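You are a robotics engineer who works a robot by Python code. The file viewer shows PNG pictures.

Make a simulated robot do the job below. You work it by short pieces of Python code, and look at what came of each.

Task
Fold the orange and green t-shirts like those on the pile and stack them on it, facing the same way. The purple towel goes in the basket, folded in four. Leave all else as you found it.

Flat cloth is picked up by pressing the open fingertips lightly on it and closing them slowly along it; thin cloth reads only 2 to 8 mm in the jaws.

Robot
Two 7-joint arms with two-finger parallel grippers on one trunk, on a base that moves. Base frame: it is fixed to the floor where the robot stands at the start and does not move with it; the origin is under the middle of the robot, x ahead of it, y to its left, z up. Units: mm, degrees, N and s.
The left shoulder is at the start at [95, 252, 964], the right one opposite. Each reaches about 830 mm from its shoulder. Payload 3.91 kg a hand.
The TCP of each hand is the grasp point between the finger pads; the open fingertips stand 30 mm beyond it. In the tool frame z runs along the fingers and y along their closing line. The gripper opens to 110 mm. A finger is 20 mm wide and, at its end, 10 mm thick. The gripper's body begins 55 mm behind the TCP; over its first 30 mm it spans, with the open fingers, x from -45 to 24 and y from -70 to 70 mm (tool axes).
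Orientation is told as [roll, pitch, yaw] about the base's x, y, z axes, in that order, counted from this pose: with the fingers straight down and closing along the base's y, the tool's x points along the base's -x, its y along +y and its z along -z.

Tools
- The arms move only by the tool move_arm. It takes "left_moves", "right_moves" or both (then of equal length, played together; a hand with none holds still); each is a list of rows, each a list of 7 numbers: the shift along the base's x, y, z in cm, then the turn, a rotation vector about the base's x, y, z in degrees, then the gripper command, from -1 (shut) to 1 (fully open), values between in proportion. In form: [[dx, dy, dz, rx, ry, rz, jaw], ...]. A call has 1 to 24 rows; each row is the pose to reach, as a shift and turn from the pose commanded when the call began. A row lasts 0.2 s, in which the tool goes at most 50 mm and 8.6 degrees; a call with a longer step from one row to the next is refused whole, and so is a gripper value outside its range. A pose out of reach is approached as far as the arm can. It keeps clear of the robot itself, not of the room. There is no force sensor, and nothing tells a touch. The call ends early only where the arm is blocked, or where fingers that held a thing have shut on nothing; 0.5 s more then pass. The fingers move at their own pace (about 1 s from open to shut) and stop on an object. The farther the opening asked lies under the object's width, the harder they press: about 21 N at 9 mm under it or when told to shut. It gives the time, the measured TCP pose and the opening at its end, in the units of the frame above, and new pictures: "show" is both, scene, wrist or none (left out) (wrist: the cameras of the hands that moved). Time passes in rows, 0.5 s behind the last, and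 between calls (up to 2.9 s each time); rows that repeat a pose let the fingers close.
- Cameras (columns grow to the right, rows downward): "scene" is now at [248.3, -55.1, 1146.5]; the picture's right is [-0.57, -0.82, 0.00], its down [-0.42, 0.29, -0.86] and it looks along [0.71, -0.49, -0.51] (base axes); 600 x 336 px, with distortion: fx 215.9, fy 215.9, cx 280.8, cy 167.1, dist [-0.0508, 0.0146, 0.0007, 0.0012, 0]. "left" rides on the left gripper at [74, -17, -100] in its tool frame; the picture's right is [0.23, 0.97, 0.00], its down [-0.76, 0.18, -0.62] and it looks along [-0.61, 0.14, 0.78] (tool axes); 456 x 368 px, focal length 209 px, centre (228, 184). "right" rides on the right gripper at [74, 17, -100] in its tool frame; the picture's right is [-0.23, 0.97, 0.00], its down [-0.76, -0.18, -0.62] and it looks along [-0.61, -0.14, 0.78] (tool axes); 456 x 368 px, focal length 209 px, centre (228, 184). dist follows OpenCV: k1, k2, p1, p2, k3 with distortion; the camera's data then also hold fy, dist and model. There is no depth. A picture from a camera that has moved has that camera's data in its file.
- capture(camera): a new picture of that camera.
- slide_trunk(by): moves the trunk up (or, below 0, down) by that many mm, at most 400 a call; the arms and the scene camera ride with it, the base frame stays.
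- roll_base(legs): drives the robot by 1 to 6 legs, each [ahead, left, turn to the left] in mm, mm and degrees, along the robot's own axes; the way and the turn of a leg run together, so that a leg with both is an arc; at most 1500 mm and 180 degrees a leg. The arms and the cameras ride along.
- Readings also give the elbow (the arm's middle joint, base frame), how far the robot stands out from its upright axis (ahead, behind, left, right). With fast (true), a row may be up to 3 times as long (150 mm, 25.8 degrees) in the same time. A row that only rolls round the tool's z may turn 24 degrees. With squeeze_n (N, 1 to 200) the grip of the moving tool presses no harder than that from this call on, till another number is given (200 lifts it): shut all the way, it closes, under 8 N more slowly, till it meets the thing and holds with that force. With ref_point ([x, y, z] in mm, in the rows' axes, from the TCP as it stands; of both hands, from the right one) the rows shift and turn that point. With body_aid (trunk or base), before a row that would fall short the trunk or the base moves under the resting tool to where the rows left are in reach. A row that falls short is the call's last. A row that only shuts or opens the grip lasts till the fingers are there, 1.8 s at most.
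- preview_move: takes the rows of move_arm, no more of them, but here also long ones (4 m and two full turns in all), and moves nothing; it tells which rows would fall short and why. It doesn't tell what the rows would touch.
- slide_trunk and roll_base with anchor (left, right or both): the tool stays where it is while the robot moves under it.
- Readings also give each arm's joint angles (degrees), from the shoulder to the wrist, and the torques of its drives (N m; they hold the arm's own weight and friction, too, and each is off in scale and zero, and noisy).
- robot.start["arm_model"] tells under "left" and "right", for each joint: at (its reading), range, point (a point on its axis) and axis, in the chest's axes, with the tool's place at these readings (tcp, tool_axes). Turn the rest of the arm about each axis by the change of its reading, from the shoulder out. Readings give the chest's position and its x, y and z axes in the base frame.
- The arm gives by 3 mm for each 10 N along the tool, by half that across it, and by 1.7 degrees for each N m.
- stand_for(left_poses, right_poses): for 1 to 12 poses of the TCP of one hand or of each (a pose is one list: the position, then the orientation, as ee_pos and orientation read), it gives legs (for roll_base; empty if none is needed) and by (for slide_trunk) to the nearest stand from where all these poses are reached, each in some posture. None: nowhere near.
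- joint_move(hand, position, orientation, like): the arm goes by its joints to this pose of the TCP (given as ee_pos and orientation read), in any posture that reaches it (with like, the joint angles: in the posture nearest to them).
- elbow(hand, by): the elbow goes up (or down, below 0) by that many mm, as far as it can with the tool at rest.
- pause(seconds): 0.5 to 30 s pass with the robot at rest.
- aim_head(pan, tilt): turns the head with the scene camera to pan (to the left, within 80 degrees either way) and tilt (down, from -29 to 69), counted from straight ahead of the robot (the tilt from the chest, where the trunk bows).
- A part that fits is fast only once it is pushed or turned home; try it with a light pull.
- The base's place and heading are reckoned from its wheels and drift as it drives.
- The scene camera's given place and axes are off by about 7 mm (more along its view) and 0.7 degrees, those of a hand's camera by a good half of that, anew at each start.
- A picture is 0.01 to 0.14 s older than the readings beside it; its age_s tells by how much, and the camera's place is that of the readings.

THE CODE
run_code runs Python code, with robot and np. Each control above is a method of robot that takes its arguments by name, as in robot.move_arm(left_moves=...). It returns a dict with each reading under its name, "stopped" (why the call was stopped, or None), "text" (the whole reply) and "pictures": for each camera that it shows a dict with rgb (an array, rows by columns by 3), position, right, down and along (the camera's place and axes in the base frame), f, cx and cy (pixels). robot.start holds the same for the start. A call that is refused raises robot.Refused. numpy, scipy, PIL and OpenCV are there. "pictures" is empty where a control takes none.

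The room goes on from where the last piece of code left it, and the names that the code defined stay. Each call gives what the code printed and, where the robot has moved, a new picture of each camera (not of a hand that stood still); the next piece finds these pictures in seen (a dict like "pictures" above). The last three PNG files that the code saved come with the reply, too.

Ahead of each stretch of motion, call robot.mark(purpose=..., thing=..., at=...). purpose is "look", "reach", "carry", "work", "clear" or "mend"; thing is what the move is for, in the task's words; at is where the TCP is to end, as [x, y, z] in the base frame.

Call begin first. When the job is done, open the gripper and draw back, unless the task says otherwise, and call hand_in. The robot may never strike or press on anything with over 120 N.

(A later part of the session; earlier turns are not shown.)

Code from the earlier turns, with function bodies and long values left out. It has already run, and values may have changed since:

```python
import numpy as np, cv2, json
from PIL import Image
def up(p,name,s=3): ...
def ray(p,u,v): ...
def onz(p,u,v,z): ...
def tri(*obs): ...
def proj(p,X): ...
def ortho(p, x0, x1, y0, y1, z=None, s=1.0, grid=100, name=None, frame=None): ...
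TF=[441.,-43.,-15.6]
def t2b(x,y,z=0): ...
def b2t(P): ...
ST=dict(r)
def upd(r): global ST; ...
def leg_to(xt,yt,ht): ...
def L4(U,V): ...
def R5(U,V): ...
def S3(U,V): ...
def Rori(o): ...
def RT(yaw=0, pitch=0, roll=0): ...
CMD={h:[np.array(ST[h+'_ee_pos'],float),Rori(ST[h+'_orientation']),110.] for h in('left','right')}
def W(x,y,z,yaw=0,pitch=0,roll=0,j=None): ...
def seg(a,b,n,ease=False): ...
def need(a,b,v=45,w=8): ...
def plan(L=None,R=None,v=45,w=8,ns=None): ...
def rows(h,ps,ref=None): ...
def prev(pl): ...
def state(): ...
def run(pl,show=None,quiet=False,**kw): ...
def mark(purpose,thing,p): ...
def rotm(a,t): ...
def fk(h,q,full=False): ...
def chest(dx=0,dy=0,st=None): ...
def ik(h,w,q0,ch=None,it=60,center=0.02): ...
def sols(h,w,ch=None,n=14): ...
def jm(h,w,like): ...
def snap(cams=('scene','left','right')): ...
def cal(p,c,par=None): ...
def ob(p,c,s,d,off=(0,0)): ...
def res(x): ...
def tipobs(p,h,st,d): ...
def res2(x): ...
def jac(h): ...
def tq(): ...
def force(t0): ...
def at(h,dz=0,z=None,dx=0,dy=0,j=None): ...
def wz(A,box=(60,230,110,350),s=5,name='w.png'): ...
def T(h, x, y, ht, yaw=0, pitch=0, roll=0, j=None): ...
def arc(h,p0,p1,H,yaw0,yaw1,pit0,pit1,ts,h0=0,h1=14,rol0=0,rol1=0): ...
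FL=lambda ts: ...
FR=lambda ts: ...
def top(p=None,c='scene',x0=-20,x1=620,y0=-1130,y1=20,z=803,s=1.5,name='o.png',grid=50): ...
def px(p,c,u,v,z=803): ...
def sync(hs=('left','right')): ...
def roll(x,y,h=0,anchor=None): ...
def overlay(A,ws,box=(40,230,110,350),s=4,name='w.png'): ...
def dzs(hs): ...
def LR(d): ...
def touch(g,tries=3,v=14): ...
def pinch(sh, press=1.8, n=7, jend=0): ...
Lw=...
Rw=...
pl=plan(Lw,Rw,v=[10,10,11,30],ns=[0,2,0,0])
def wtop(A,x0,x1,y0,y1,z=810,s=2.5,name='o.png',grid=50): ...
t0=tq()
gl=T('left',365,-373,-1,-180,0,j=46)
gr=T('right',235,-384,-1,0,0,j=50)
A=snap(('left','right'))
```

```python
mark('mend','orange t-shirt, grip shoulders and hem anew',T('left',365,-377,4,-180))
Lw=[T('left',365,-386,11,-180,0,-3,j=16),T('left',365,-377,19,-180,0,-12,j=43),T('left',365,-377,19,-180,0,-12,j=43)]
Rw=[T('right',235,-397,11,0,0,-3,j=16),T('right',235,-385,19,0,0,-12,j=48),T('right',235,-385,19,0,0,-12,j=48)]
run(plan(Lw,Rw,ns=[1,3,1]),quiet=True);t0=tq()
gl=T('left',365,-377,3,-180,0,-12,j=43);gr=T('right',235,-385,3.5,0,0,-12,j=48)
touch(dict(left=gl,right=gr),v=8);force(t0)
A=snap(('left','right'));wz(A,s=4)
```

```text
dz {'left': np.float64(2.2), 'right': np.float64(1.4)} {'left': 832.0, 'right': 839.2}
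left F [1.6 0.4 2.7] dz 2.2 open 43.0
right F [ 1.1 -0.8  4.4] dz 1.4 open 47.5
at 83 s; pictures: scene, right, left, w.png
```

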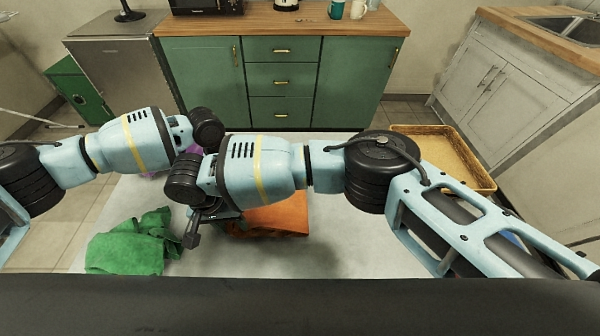

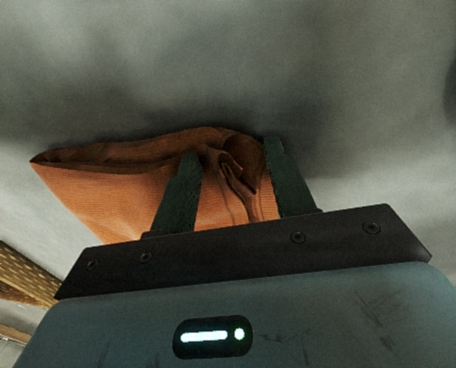

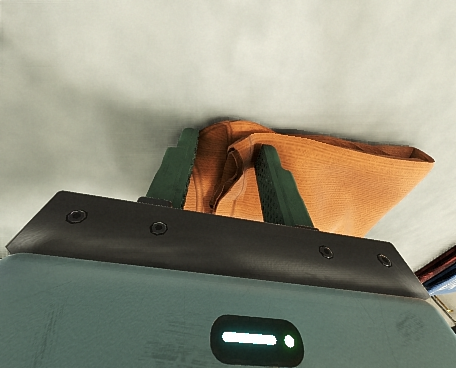

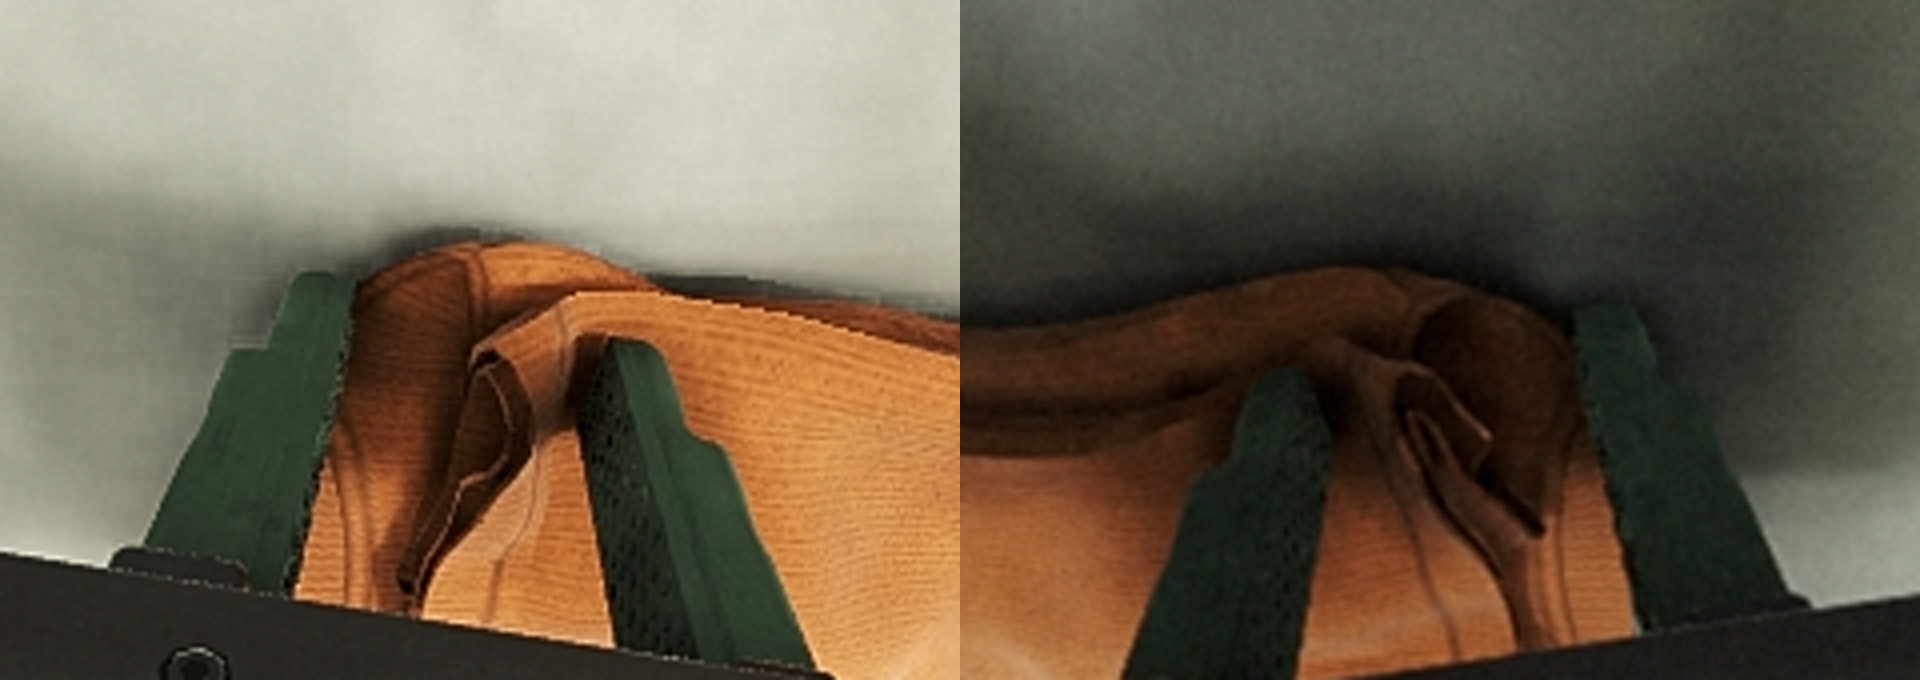

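```python
def pinch2(sh,drop,press=2.5,n=8):
    ws={}
    for h,(dx,dy) in sh.items():
        z=ST[h+'_ee_pos'][2]-press
        ws[h]=[at(h,z=z-drop[h]*.2,dx=dx*.12,dy=dy*.12,j=CMD[h][2]*.87),at(h,z=z-drop[h],dx=dx,dy=dy,j=0),at(h,z=z-drop[h],dx=dx,dy=dy,j=0)]
    return run(plan(*LR(ws),ns=[1,n-1,1]))
mark('work','orange t-shirt, pinch shoulders and hem',T('left',365,-390,0,-180))
pinch2(dict(left=(0,-14),right=(0,-16)),dict(left=4,right=4.5));force(t0)
A=snap(('left','right'));wz(A,s=4)
```

```text
left [ 365.3 -383.3  829.9] cmd [ 365.  -384.8  825.5] rot err 0.4 open 7.5 q [96.1, 30.7, -88.9, 88.4, 80.8, -71.2, -122.9] elb [ 183. -101. 1069.]
right [ 234.1 -392.6  837. ] cmd [ 235.  -394.8  832.2] rot err 0.4 open 8.0 q [100.9, -11.1, -100.4, 77.2, 78.6, -91.4, 90.4] elb [ 207. -656. 1083.]
left F [2.4 1.2 7.7] dz 4.4 open 7.5
right F [ 1.4  2.9 11.9] dz 4.8 open 8.0
at 85 s; pictures: scene, right, left, w.png
```

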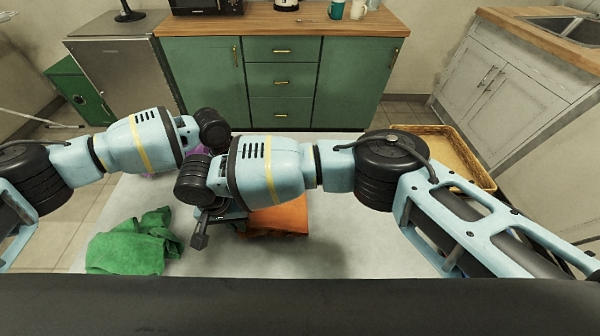

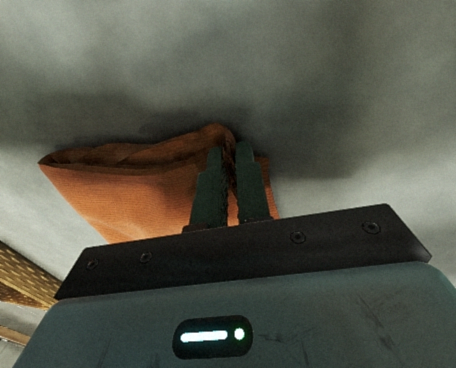

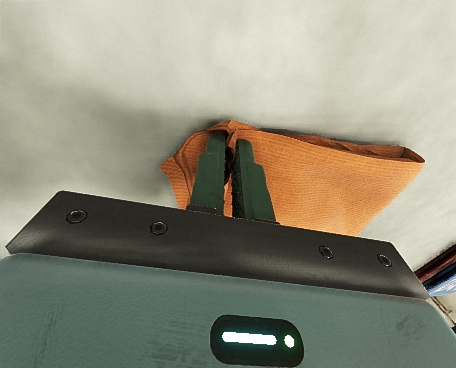

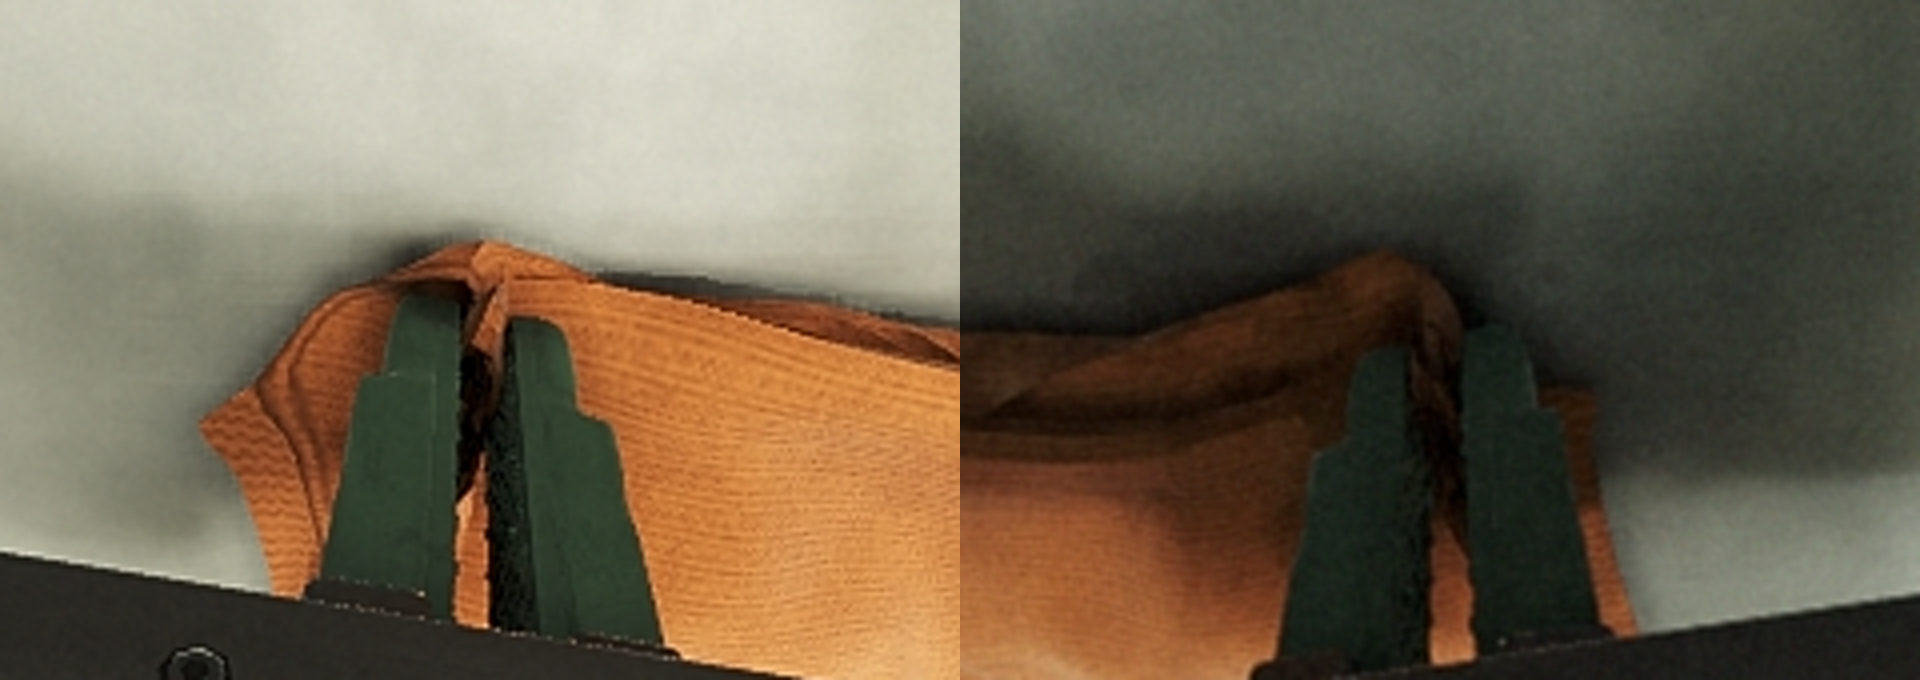

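```python
mark('carry','orange t-shirt, folded',T('left',365,-398,35,-180))
run(plan([T('left',365,-396,34,-180,0,-8,j=0)],[T('right',235,-406,34,0,0,-8,j=0)],v=12))
A=snap(('left','right'));wz(A,s=4)
```

```text
left [ 365.  -391.5  861.4] cmd [ 365.  -391.8  861.2] rot err 0.3 open 4.5 q [99.9, 29.0, -88.6, 90.0, 81.2, -77.1, -119.2] elb [ 193. -110. 1086.]
right [ 234.6 -401.4  869.3] cmd [ 235.  -401.8  868.7] rot err 0.2 open 7.0 q [104.2, -6.8, -97.5, 84.6, 80.6, -90.9, 92.6] elb [ 218. -680. 1100.]
at 87 s; pictures: scene, right, left, w.png
```

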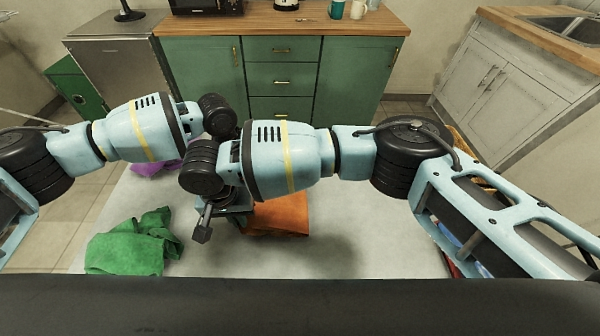

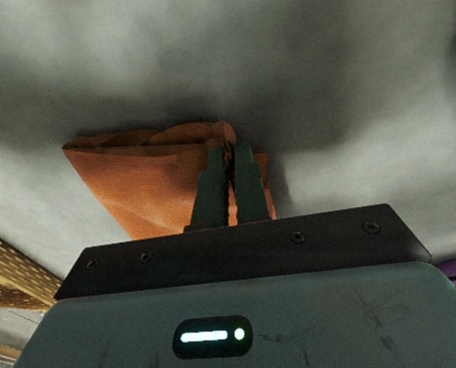

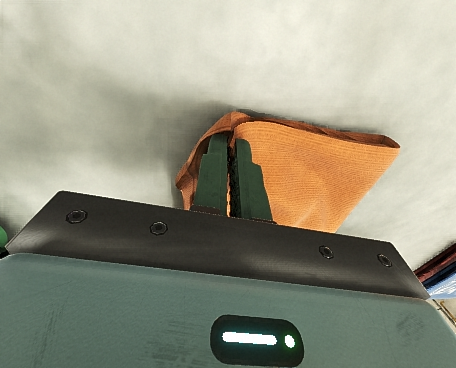

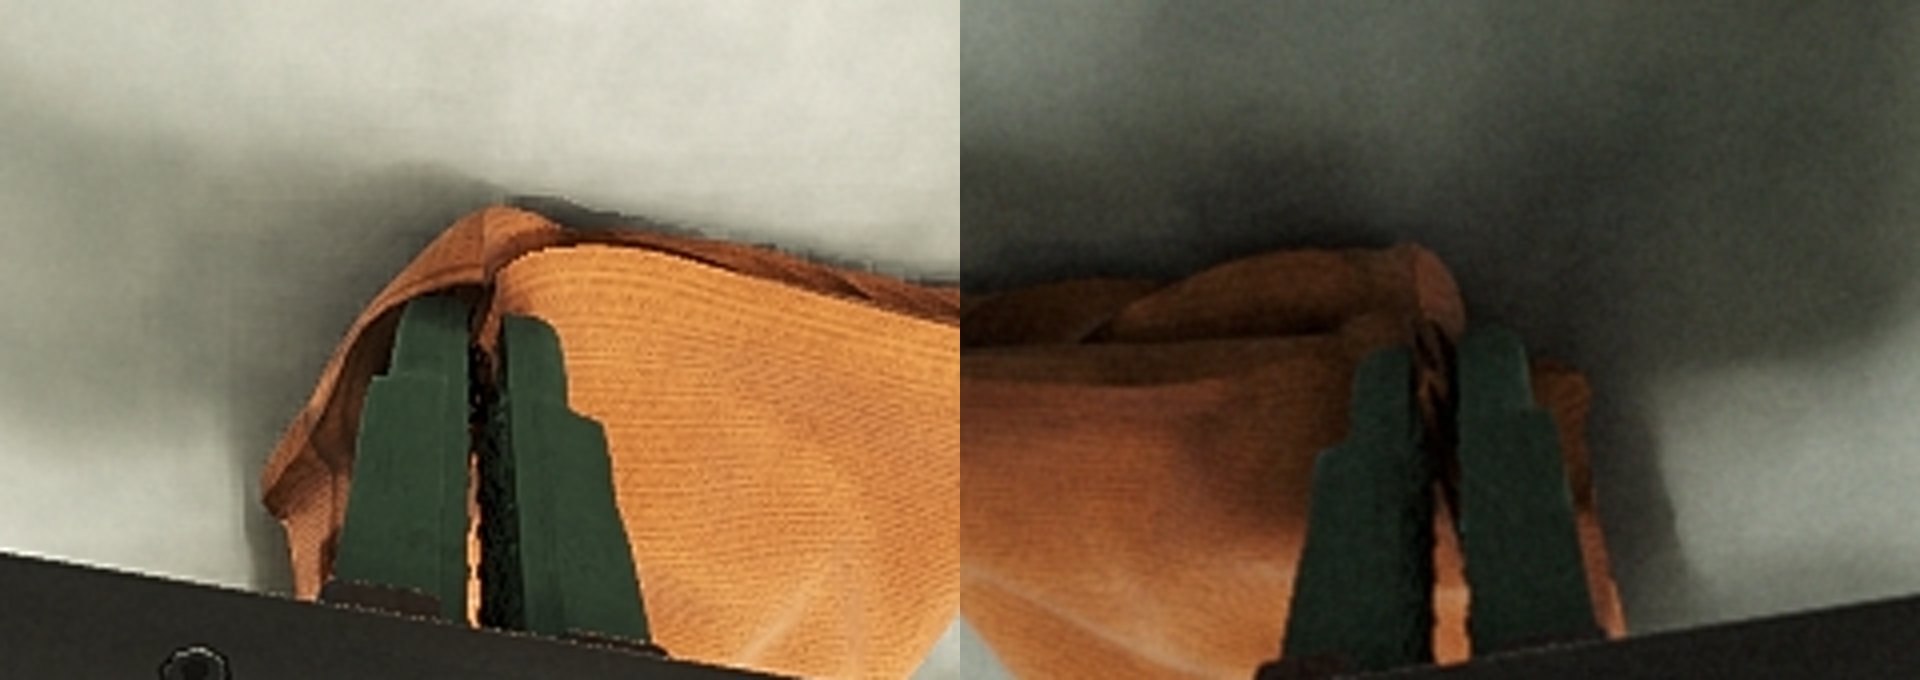

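```python
def pair(cx,cy,ht,ang,half,pitch=0,roll=0,dyl=0,dyr=0,j=0,yl=-180,yr=0):
    c,s=np.cos(np.radians(ang)),np.sin(np.radians(ang))
    return T('left',cx+c*half-s*dyl,cy+s*half+c*dyl,ht,yl+ang,pitch,roll,j),T('right',cx-c*half-s*dyr,cy-s*half+c*dyr,ht,yr+ang,pitch,roll,j)
seq=[pair(300,-420,80,0,65,dyl=4,dyr=-4),pair(300,-465,140,0,65,dyl=4,dyr=-4),pair(300,-520,185,0,65,dyl=4,dyr=-4),pair(295,-540,240,8,65,dyl=4,dyr=-4)]
seq+=[pair(295-110*t,-540+44*t,250+15*t,8+82*t,65,dyl=4-2*t,dyr=-4+2*t) for t in np.linspace(0,1,13)[1:]]
pl=plan([s[0] for s in seq],[s[1] for s in seq],v=26);prev(pl)
mark('carry','orange t-shirt, folded, to the pile',T('left',215,-897,50,-90))
run(pl)
A=snap();wz(A,(0,230,0,456),2);up(A['scene'],'s.png',3)
```

```text
every row is in reach
left [ 182.5 -430.8 1092.4] cmd [ 183.  -431.  1092.5] rot err 0.1 open 4.2 q [127.6, 25.9, -79.8, 122.4, 108.6, -96.9, 8.7] elb [ 200. -126. 1236.]
right [ 186.9 -560.9 1099.9] cmd [ 187. -561. 1100.] rot err 0.2 open 6.2 q [125.4, 24.8, -76.5, 120.6, 108.2, -100.2, 8.5] elb [ 204. -862. 1227.]
at 93 s; pictures: scene, right, left, w.png, s.png
```

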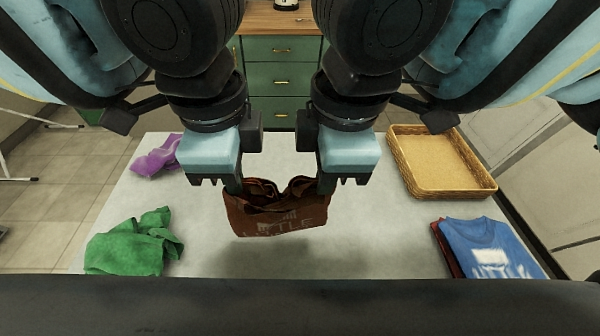

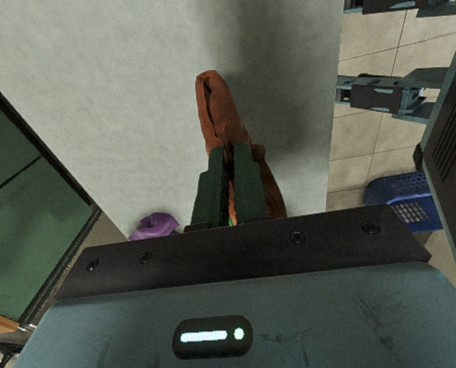

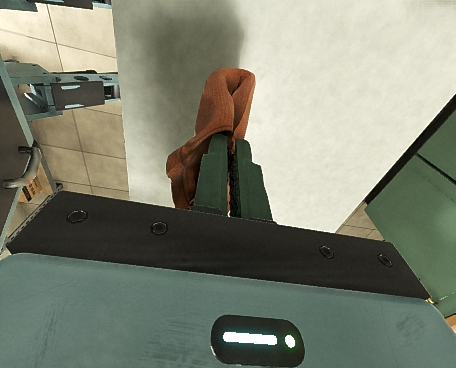

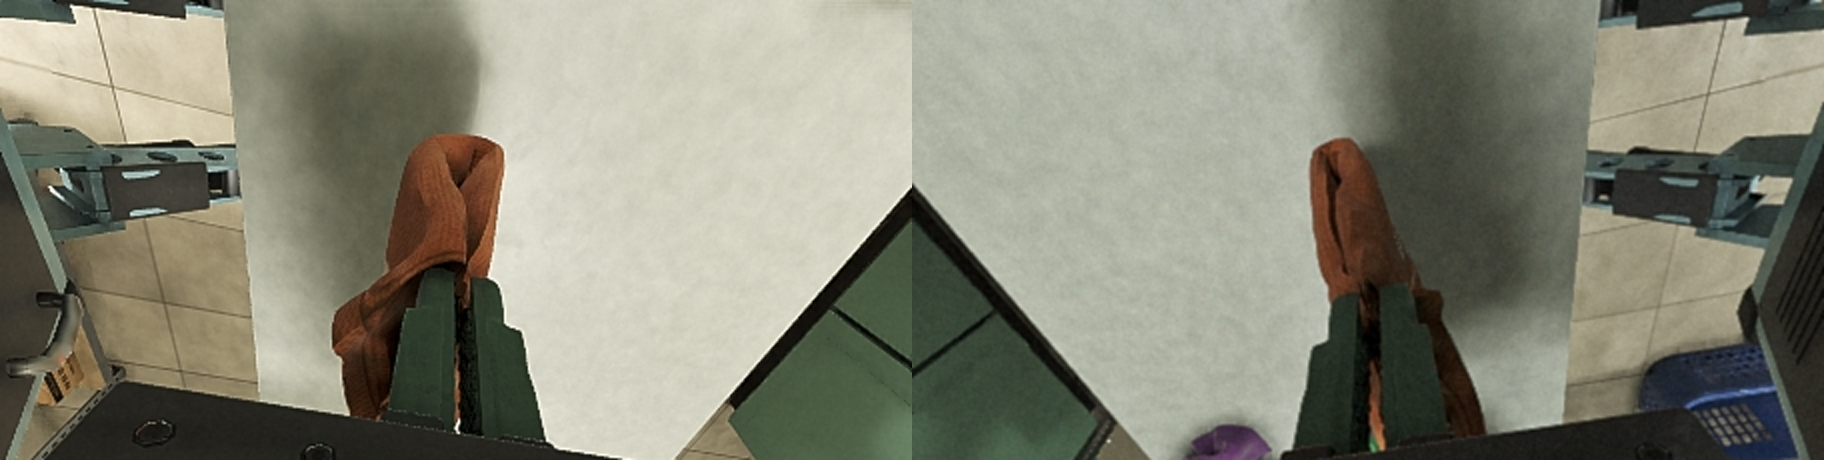

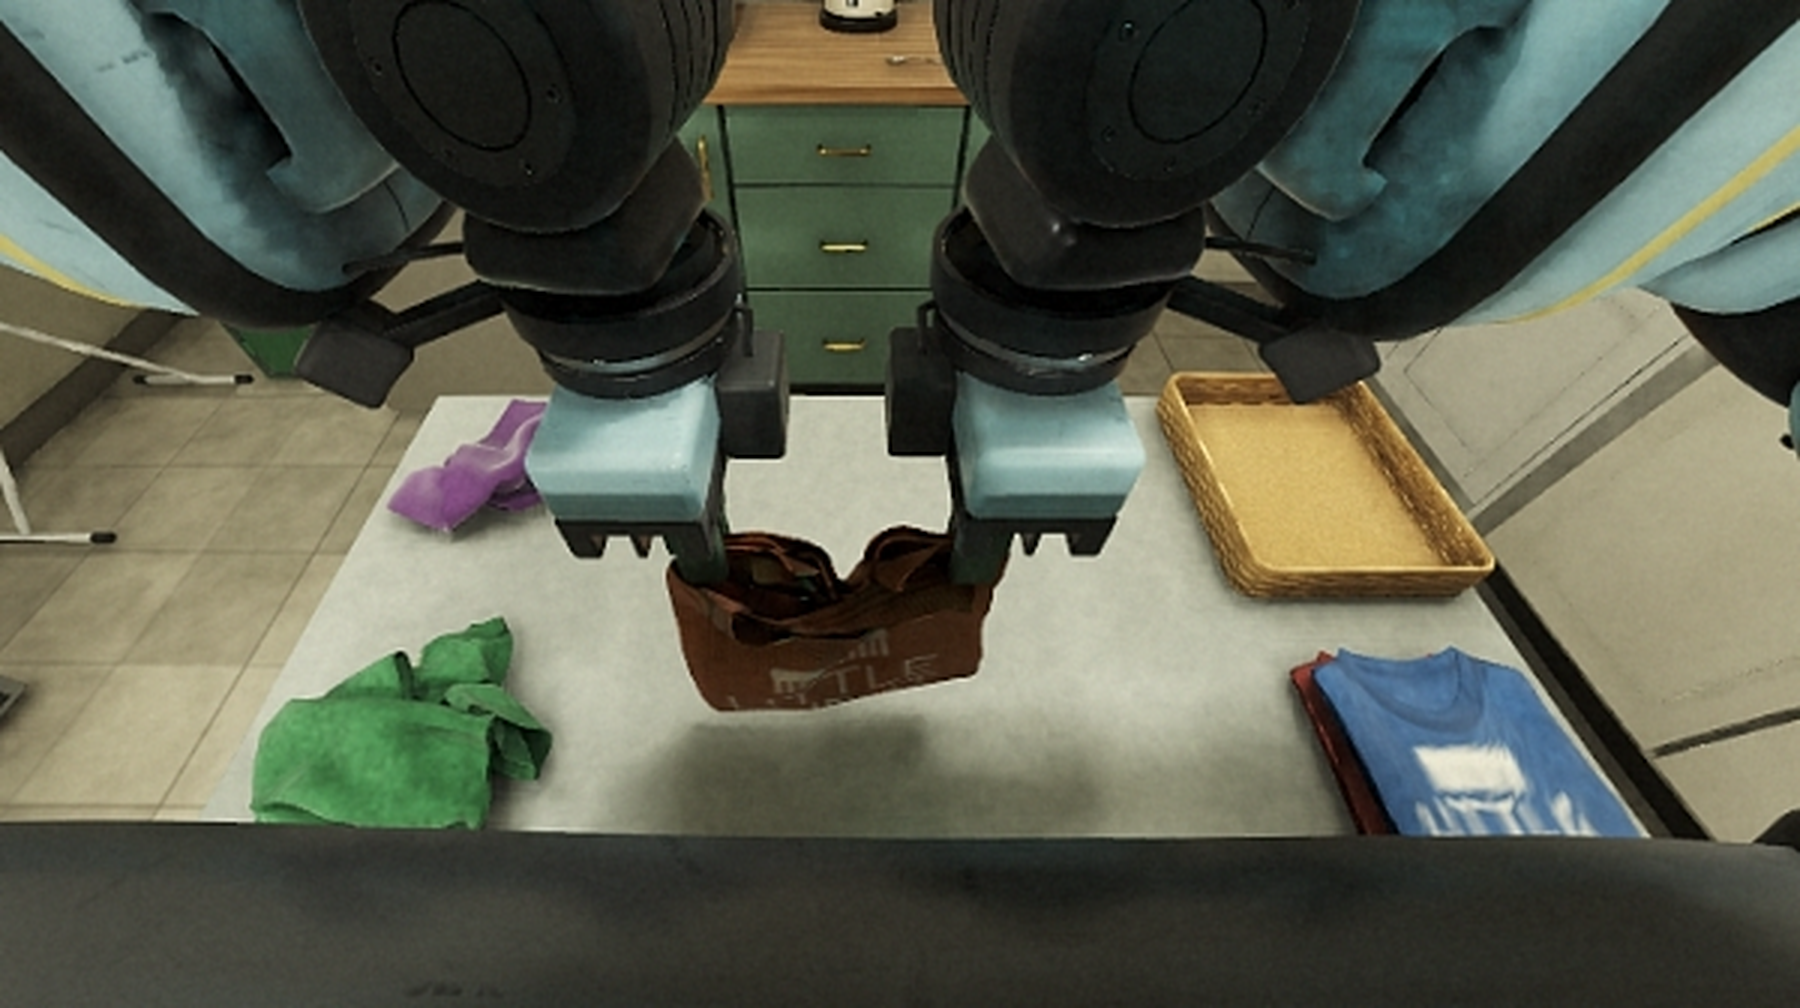

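```python
roll(-285,-965);state()
A=snap();wz(A,(0,230,0,456),2);up(A['scene']['rgb'][140:290,160:400],'s.png',6)
wtop(A,-40,330,-1120,-800,z=826,s=2.2)
```

```text
base [-282.9 -965.7  -15.5] None
left [  60.3 -899.6 1092.3] cmd [  60.3 -899.6 1092.3] rot err 0.0 open 4.2 q [127.5, 25.9, -79.8, 122.3, 108.6, -96.9, 8.5] elb [  78. -596. 1236.]
right [   64.9 -1029.5  1099.8] cmd [   64.9 -1029.5  1099.8] rot err 0.0 open 6.2 q [125.4, 24.8, -76.6, 120.6, 108.2, -100.2, 8.7] elb [   82. -1331.  1227.]
at 98 s; pictures: scene, right, left, w.png, s.png, o.png
```

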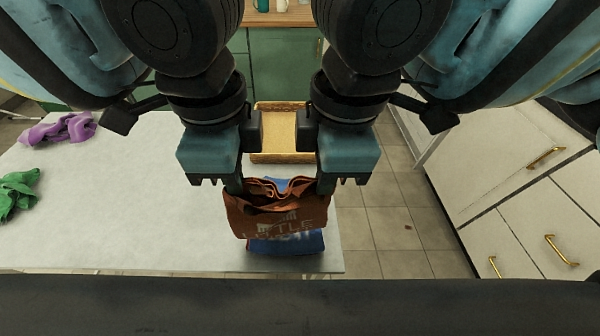

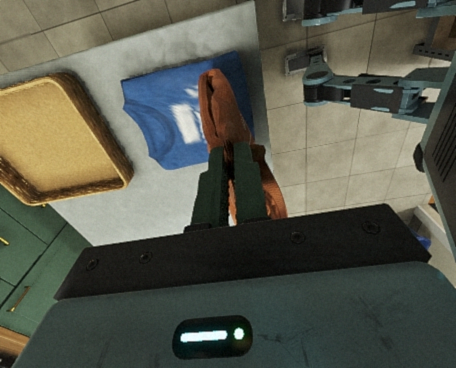

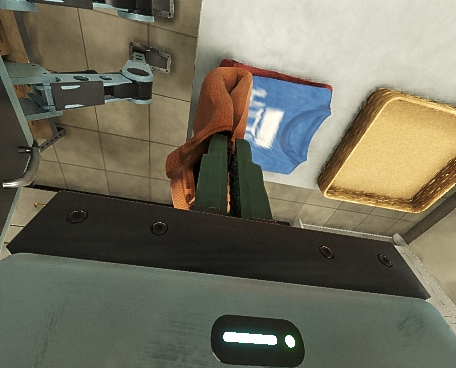

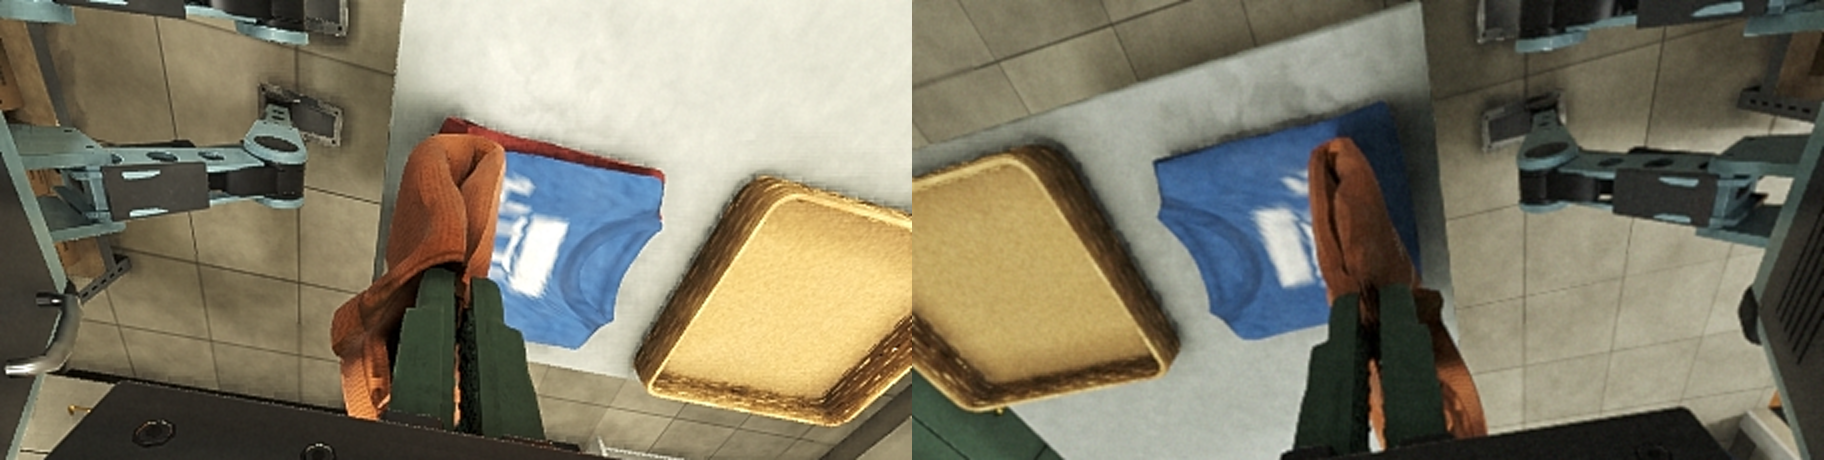

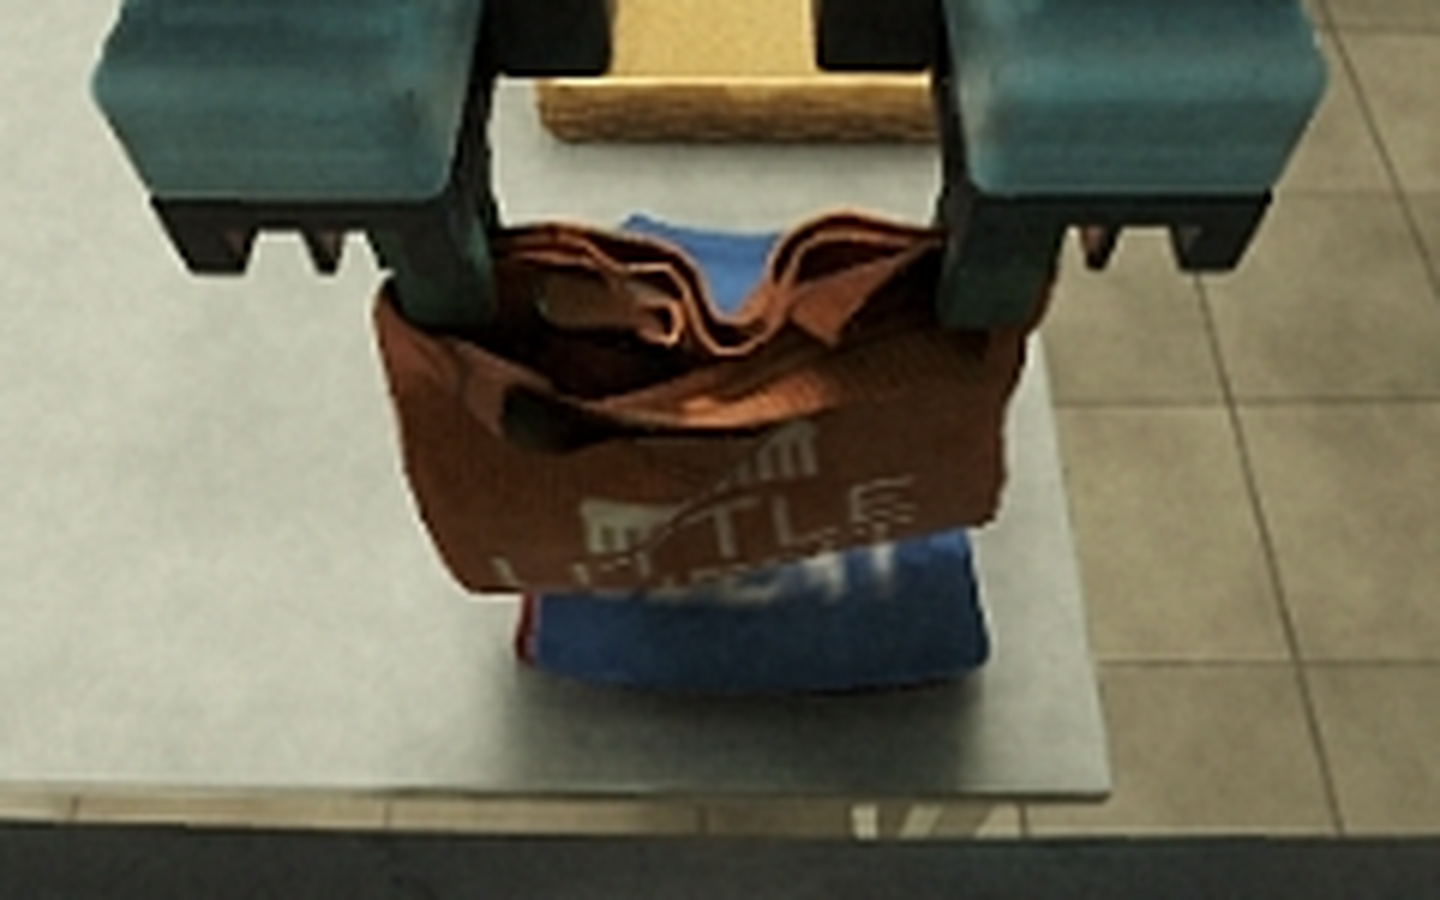

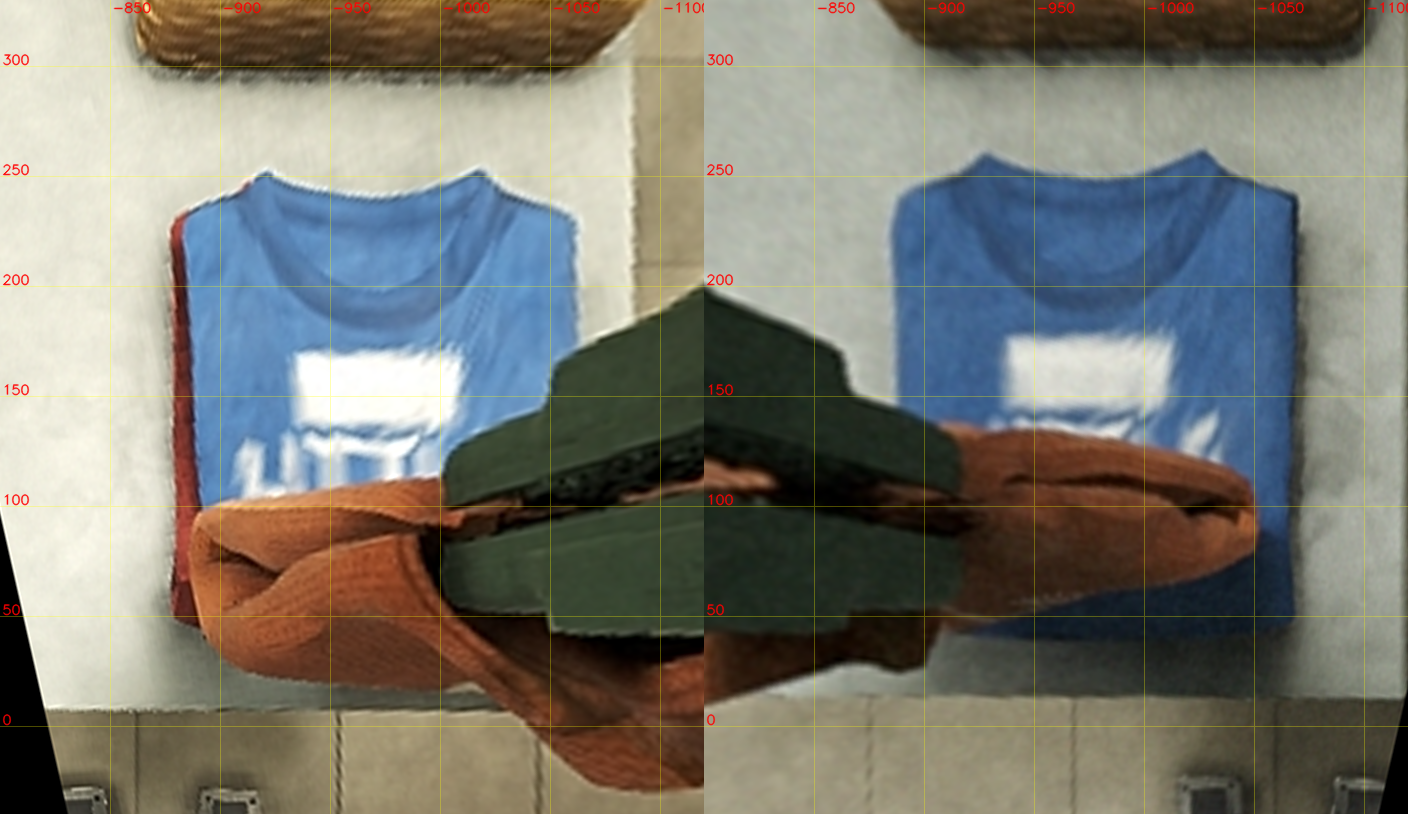

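```python
def pr(cx,cy,ht,half,pitch=0,dxl=0,dxr=0,dhl=0,j=0):
    return T('left',cx+dxl,cy+half,ht+dhl,-90,pitch,0,j),T('right',cx+dxr,cy-half,ht,90,pitch,0,j)
cy=-973
seq=[pr(28,cy,228,70,0,4,-8,8),pr(48,cy,207,71,3,4,-6,8),pr(82,cy,190,71,8,4,-3,7),pr(128,cy,162,71,15,5,0,5),pr(170,cy,122,71,22,6,0,3),pr(200,cy,82,71,27,7,0,0),pr(214,cy,56,71,30,8,0,0)]
pl=plan([s[0] for s in seq],[s[1] for s in seq],v=19);prev(pl);run(pl)
A=snap();wz(A,(0,230,0,456),2);up(A['scene']['rgb'][140:290,160:400],'s.png',6)
wtop(A,-40,330,-1120,-800,z=838,s=2.2)
```

```text
every row is in reach
left [ 236.6 -902.6  879.6] cmd [ 237.  -902.   879.5] rot err 0.1 open 4.2 q [102.8, 7.1, -90.6, 53.0, 103.8, -102.2, -42.8] elb [ 102. -703. 1094.]
right [  228.3 -1045.2   887.2] cmd [  229. -1044.   887.] rot err 0.2 open 6.5 q [102.1, 11.2, -88.0, 59.2, 102.5, -103.3, -40.4] elb [   99. -1253.  1092.]
at 103 s; pictures: scene, right, left, w.png, s.png, o.png
```

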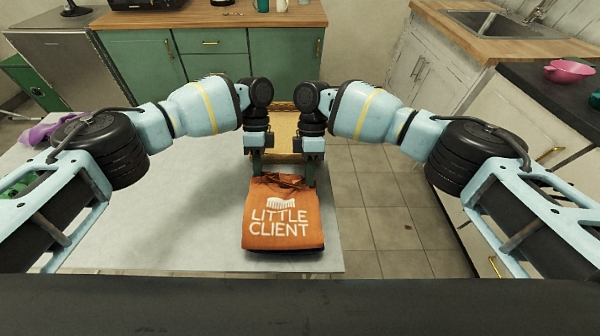

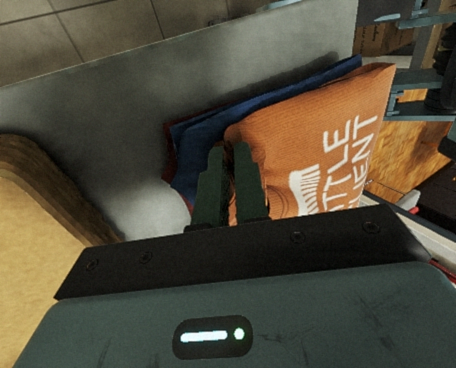

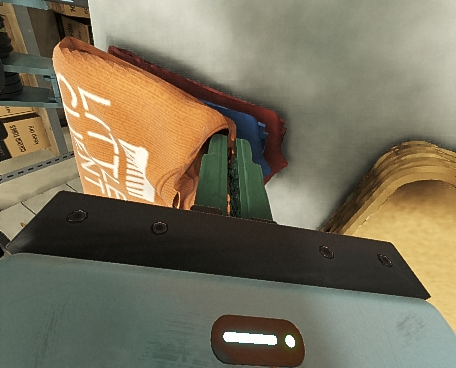

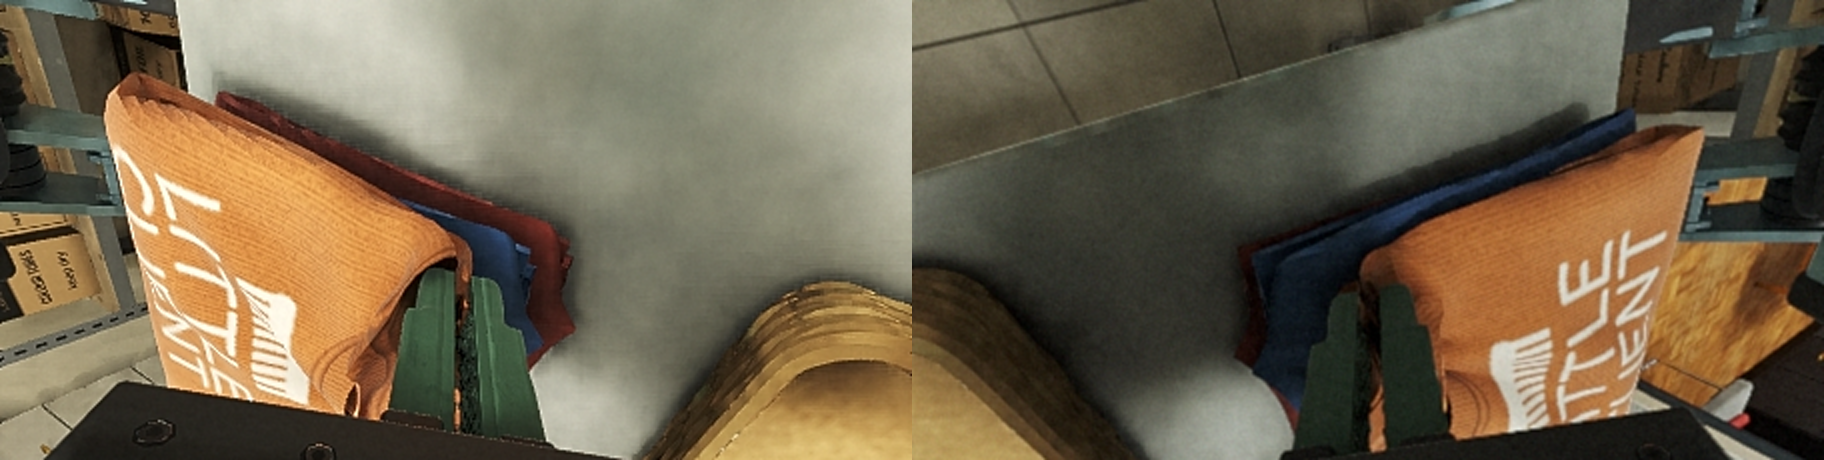

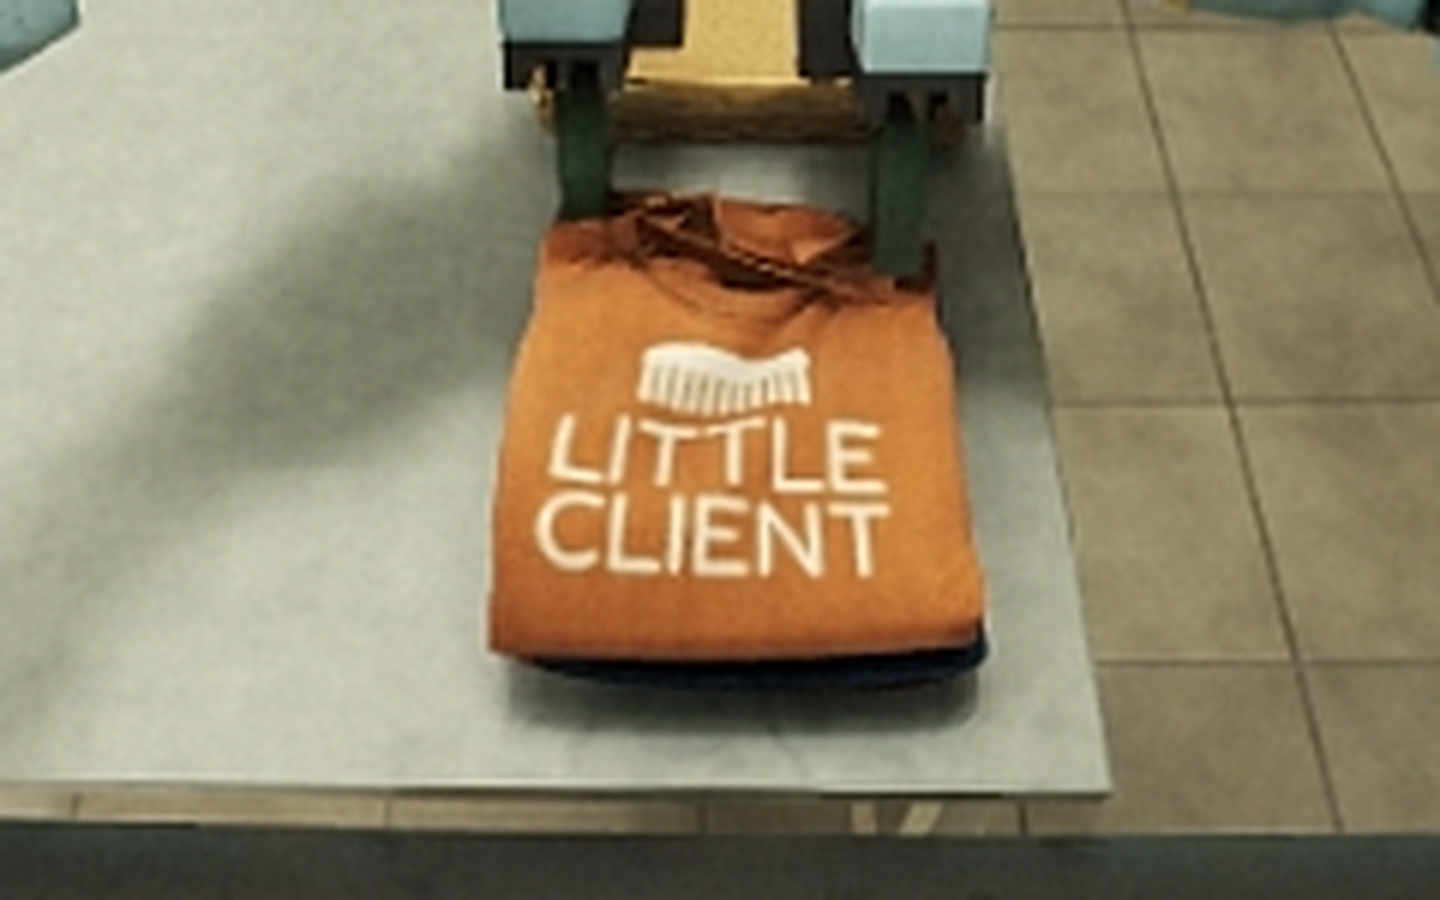

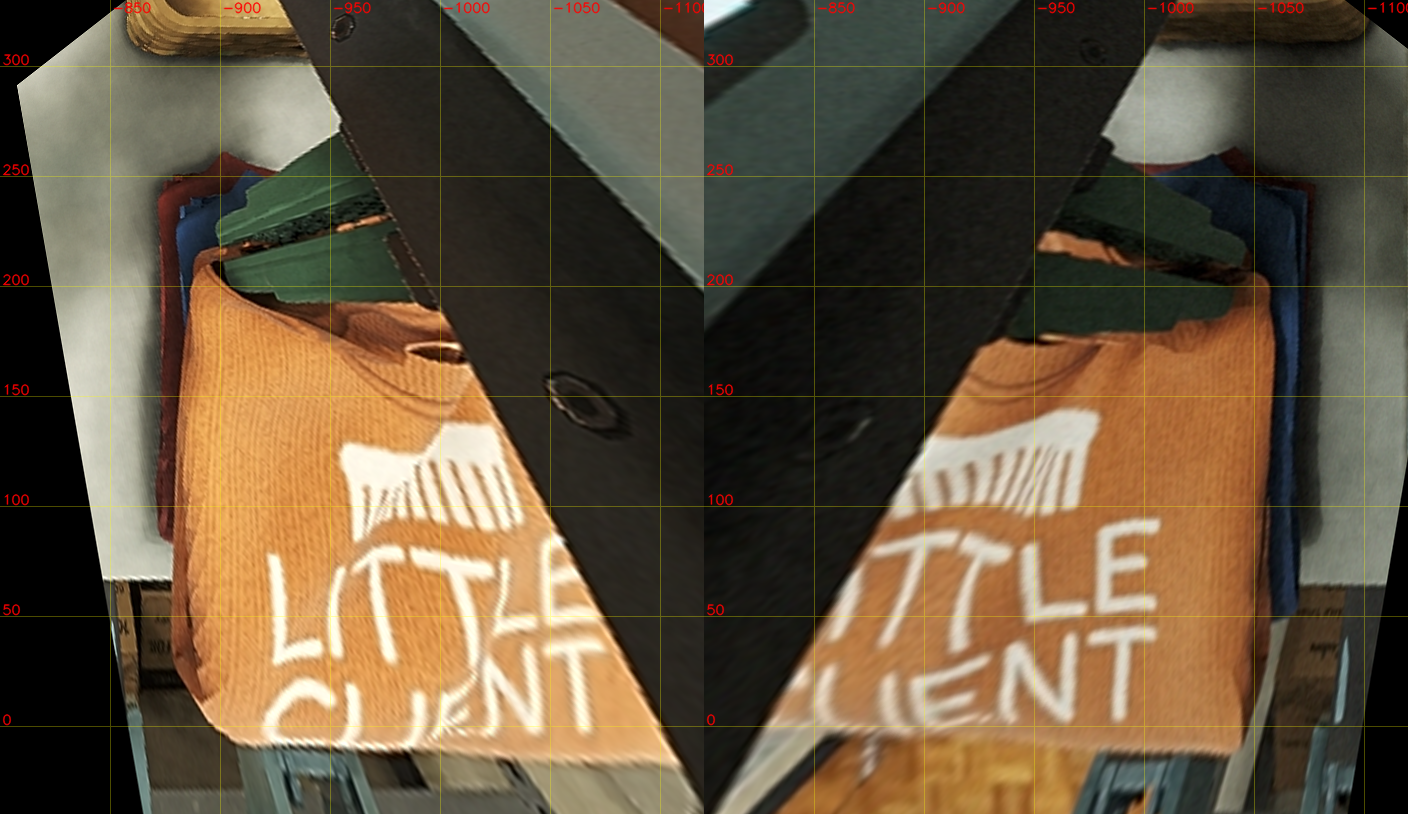

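```python
def tr3(*o): 
    X,e=tri(*[(cal(A[c],c),u,v) for c,u,v in o]);return b2t(X).round(1),e
sc=lambda U,V:('scene',160+U/6-.5,140+V/6-.5)
print('L top',tr3(sc(568,418),('left',218/2,220/2)),'L corner',tr3(sc(554,476),('left',160/2,178/2)))
print('E top',tr3(sc(878,428),('right',(1590-912)/2,242/2)),'T top',tr3(sc(888,511),('right',(1624-912)/2,233/2)))
print('comb',tr3(sc(643,352),('left',293/2,300/2)),tr3(sc(807,350),('right',(1492-912)/2,347/2)))
```

```text
L top (array([ 125.3, -905.4,  872.4]), [1.3, 1.3]) L corner (array([  98.8, -900.5,  875.3]), [0.8, 0.8])
E top (array([  118.4, -1030. ,   871.5]), [6.4, 6.4]) T top (array([   89. , -1027.4,   867.3]), [1.1, 1.1])
comb (array([ 157.3, -930.7,  865.9]), [1.1, 1.1]) (array([ 161.5, -999.6,  860.8]), [1.0, 1.0])
at 103 s; pictures: none, as the robot has not moved
```

```python
seq=[pr(219,cy,55,72,22,8,0,0,j=18),pr(245,cy,51,72,10,8,0,0,j=18),pr(270,cy,50,73,4,6,0,0,j=18),pr(262,cy,100,85,0,0,0,0,j=18),pr(215,cy,180,130,0,0,0,0,j=18)]
mark('clear','orange t-shirt on the pile',seq[-1][0])
pl=plan([s[0] for s in seq],[s[1] for s in seq],v=[10,10,10,28,38],ns=[2,0,0,0,0]);prev(pl);run(pl)
A=snap();wz(A,(0,230,0,456),2);up(A['scene']['rgb'][140:290,160:400],'s.png',6)
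wtop(A,-40,330,-1120,-800,z=855,s=2.2)
```

```text
every row is in reach
left [ 215.  -843.7 1007.5] cmd [ 215.  -843.  1007.5] rot err 0.2 open 18.2 q [119.0, 31.0, -89.7, 99.5, 94.0, -92.0, -21.3] elb [  75. -569. 1185.]
right [  214.5 -1104.2  1014.8] cmd [  215. -1103.  1015.] rot err 0.2 open 18.5 q [116.5, 33.0, -85.3, 100.1, 92.9, -95.5, -22.9] elb [   69. -1374.  1174.]
at 107 s; pictures: scene, right, left, w.png, s.png, o.png
```

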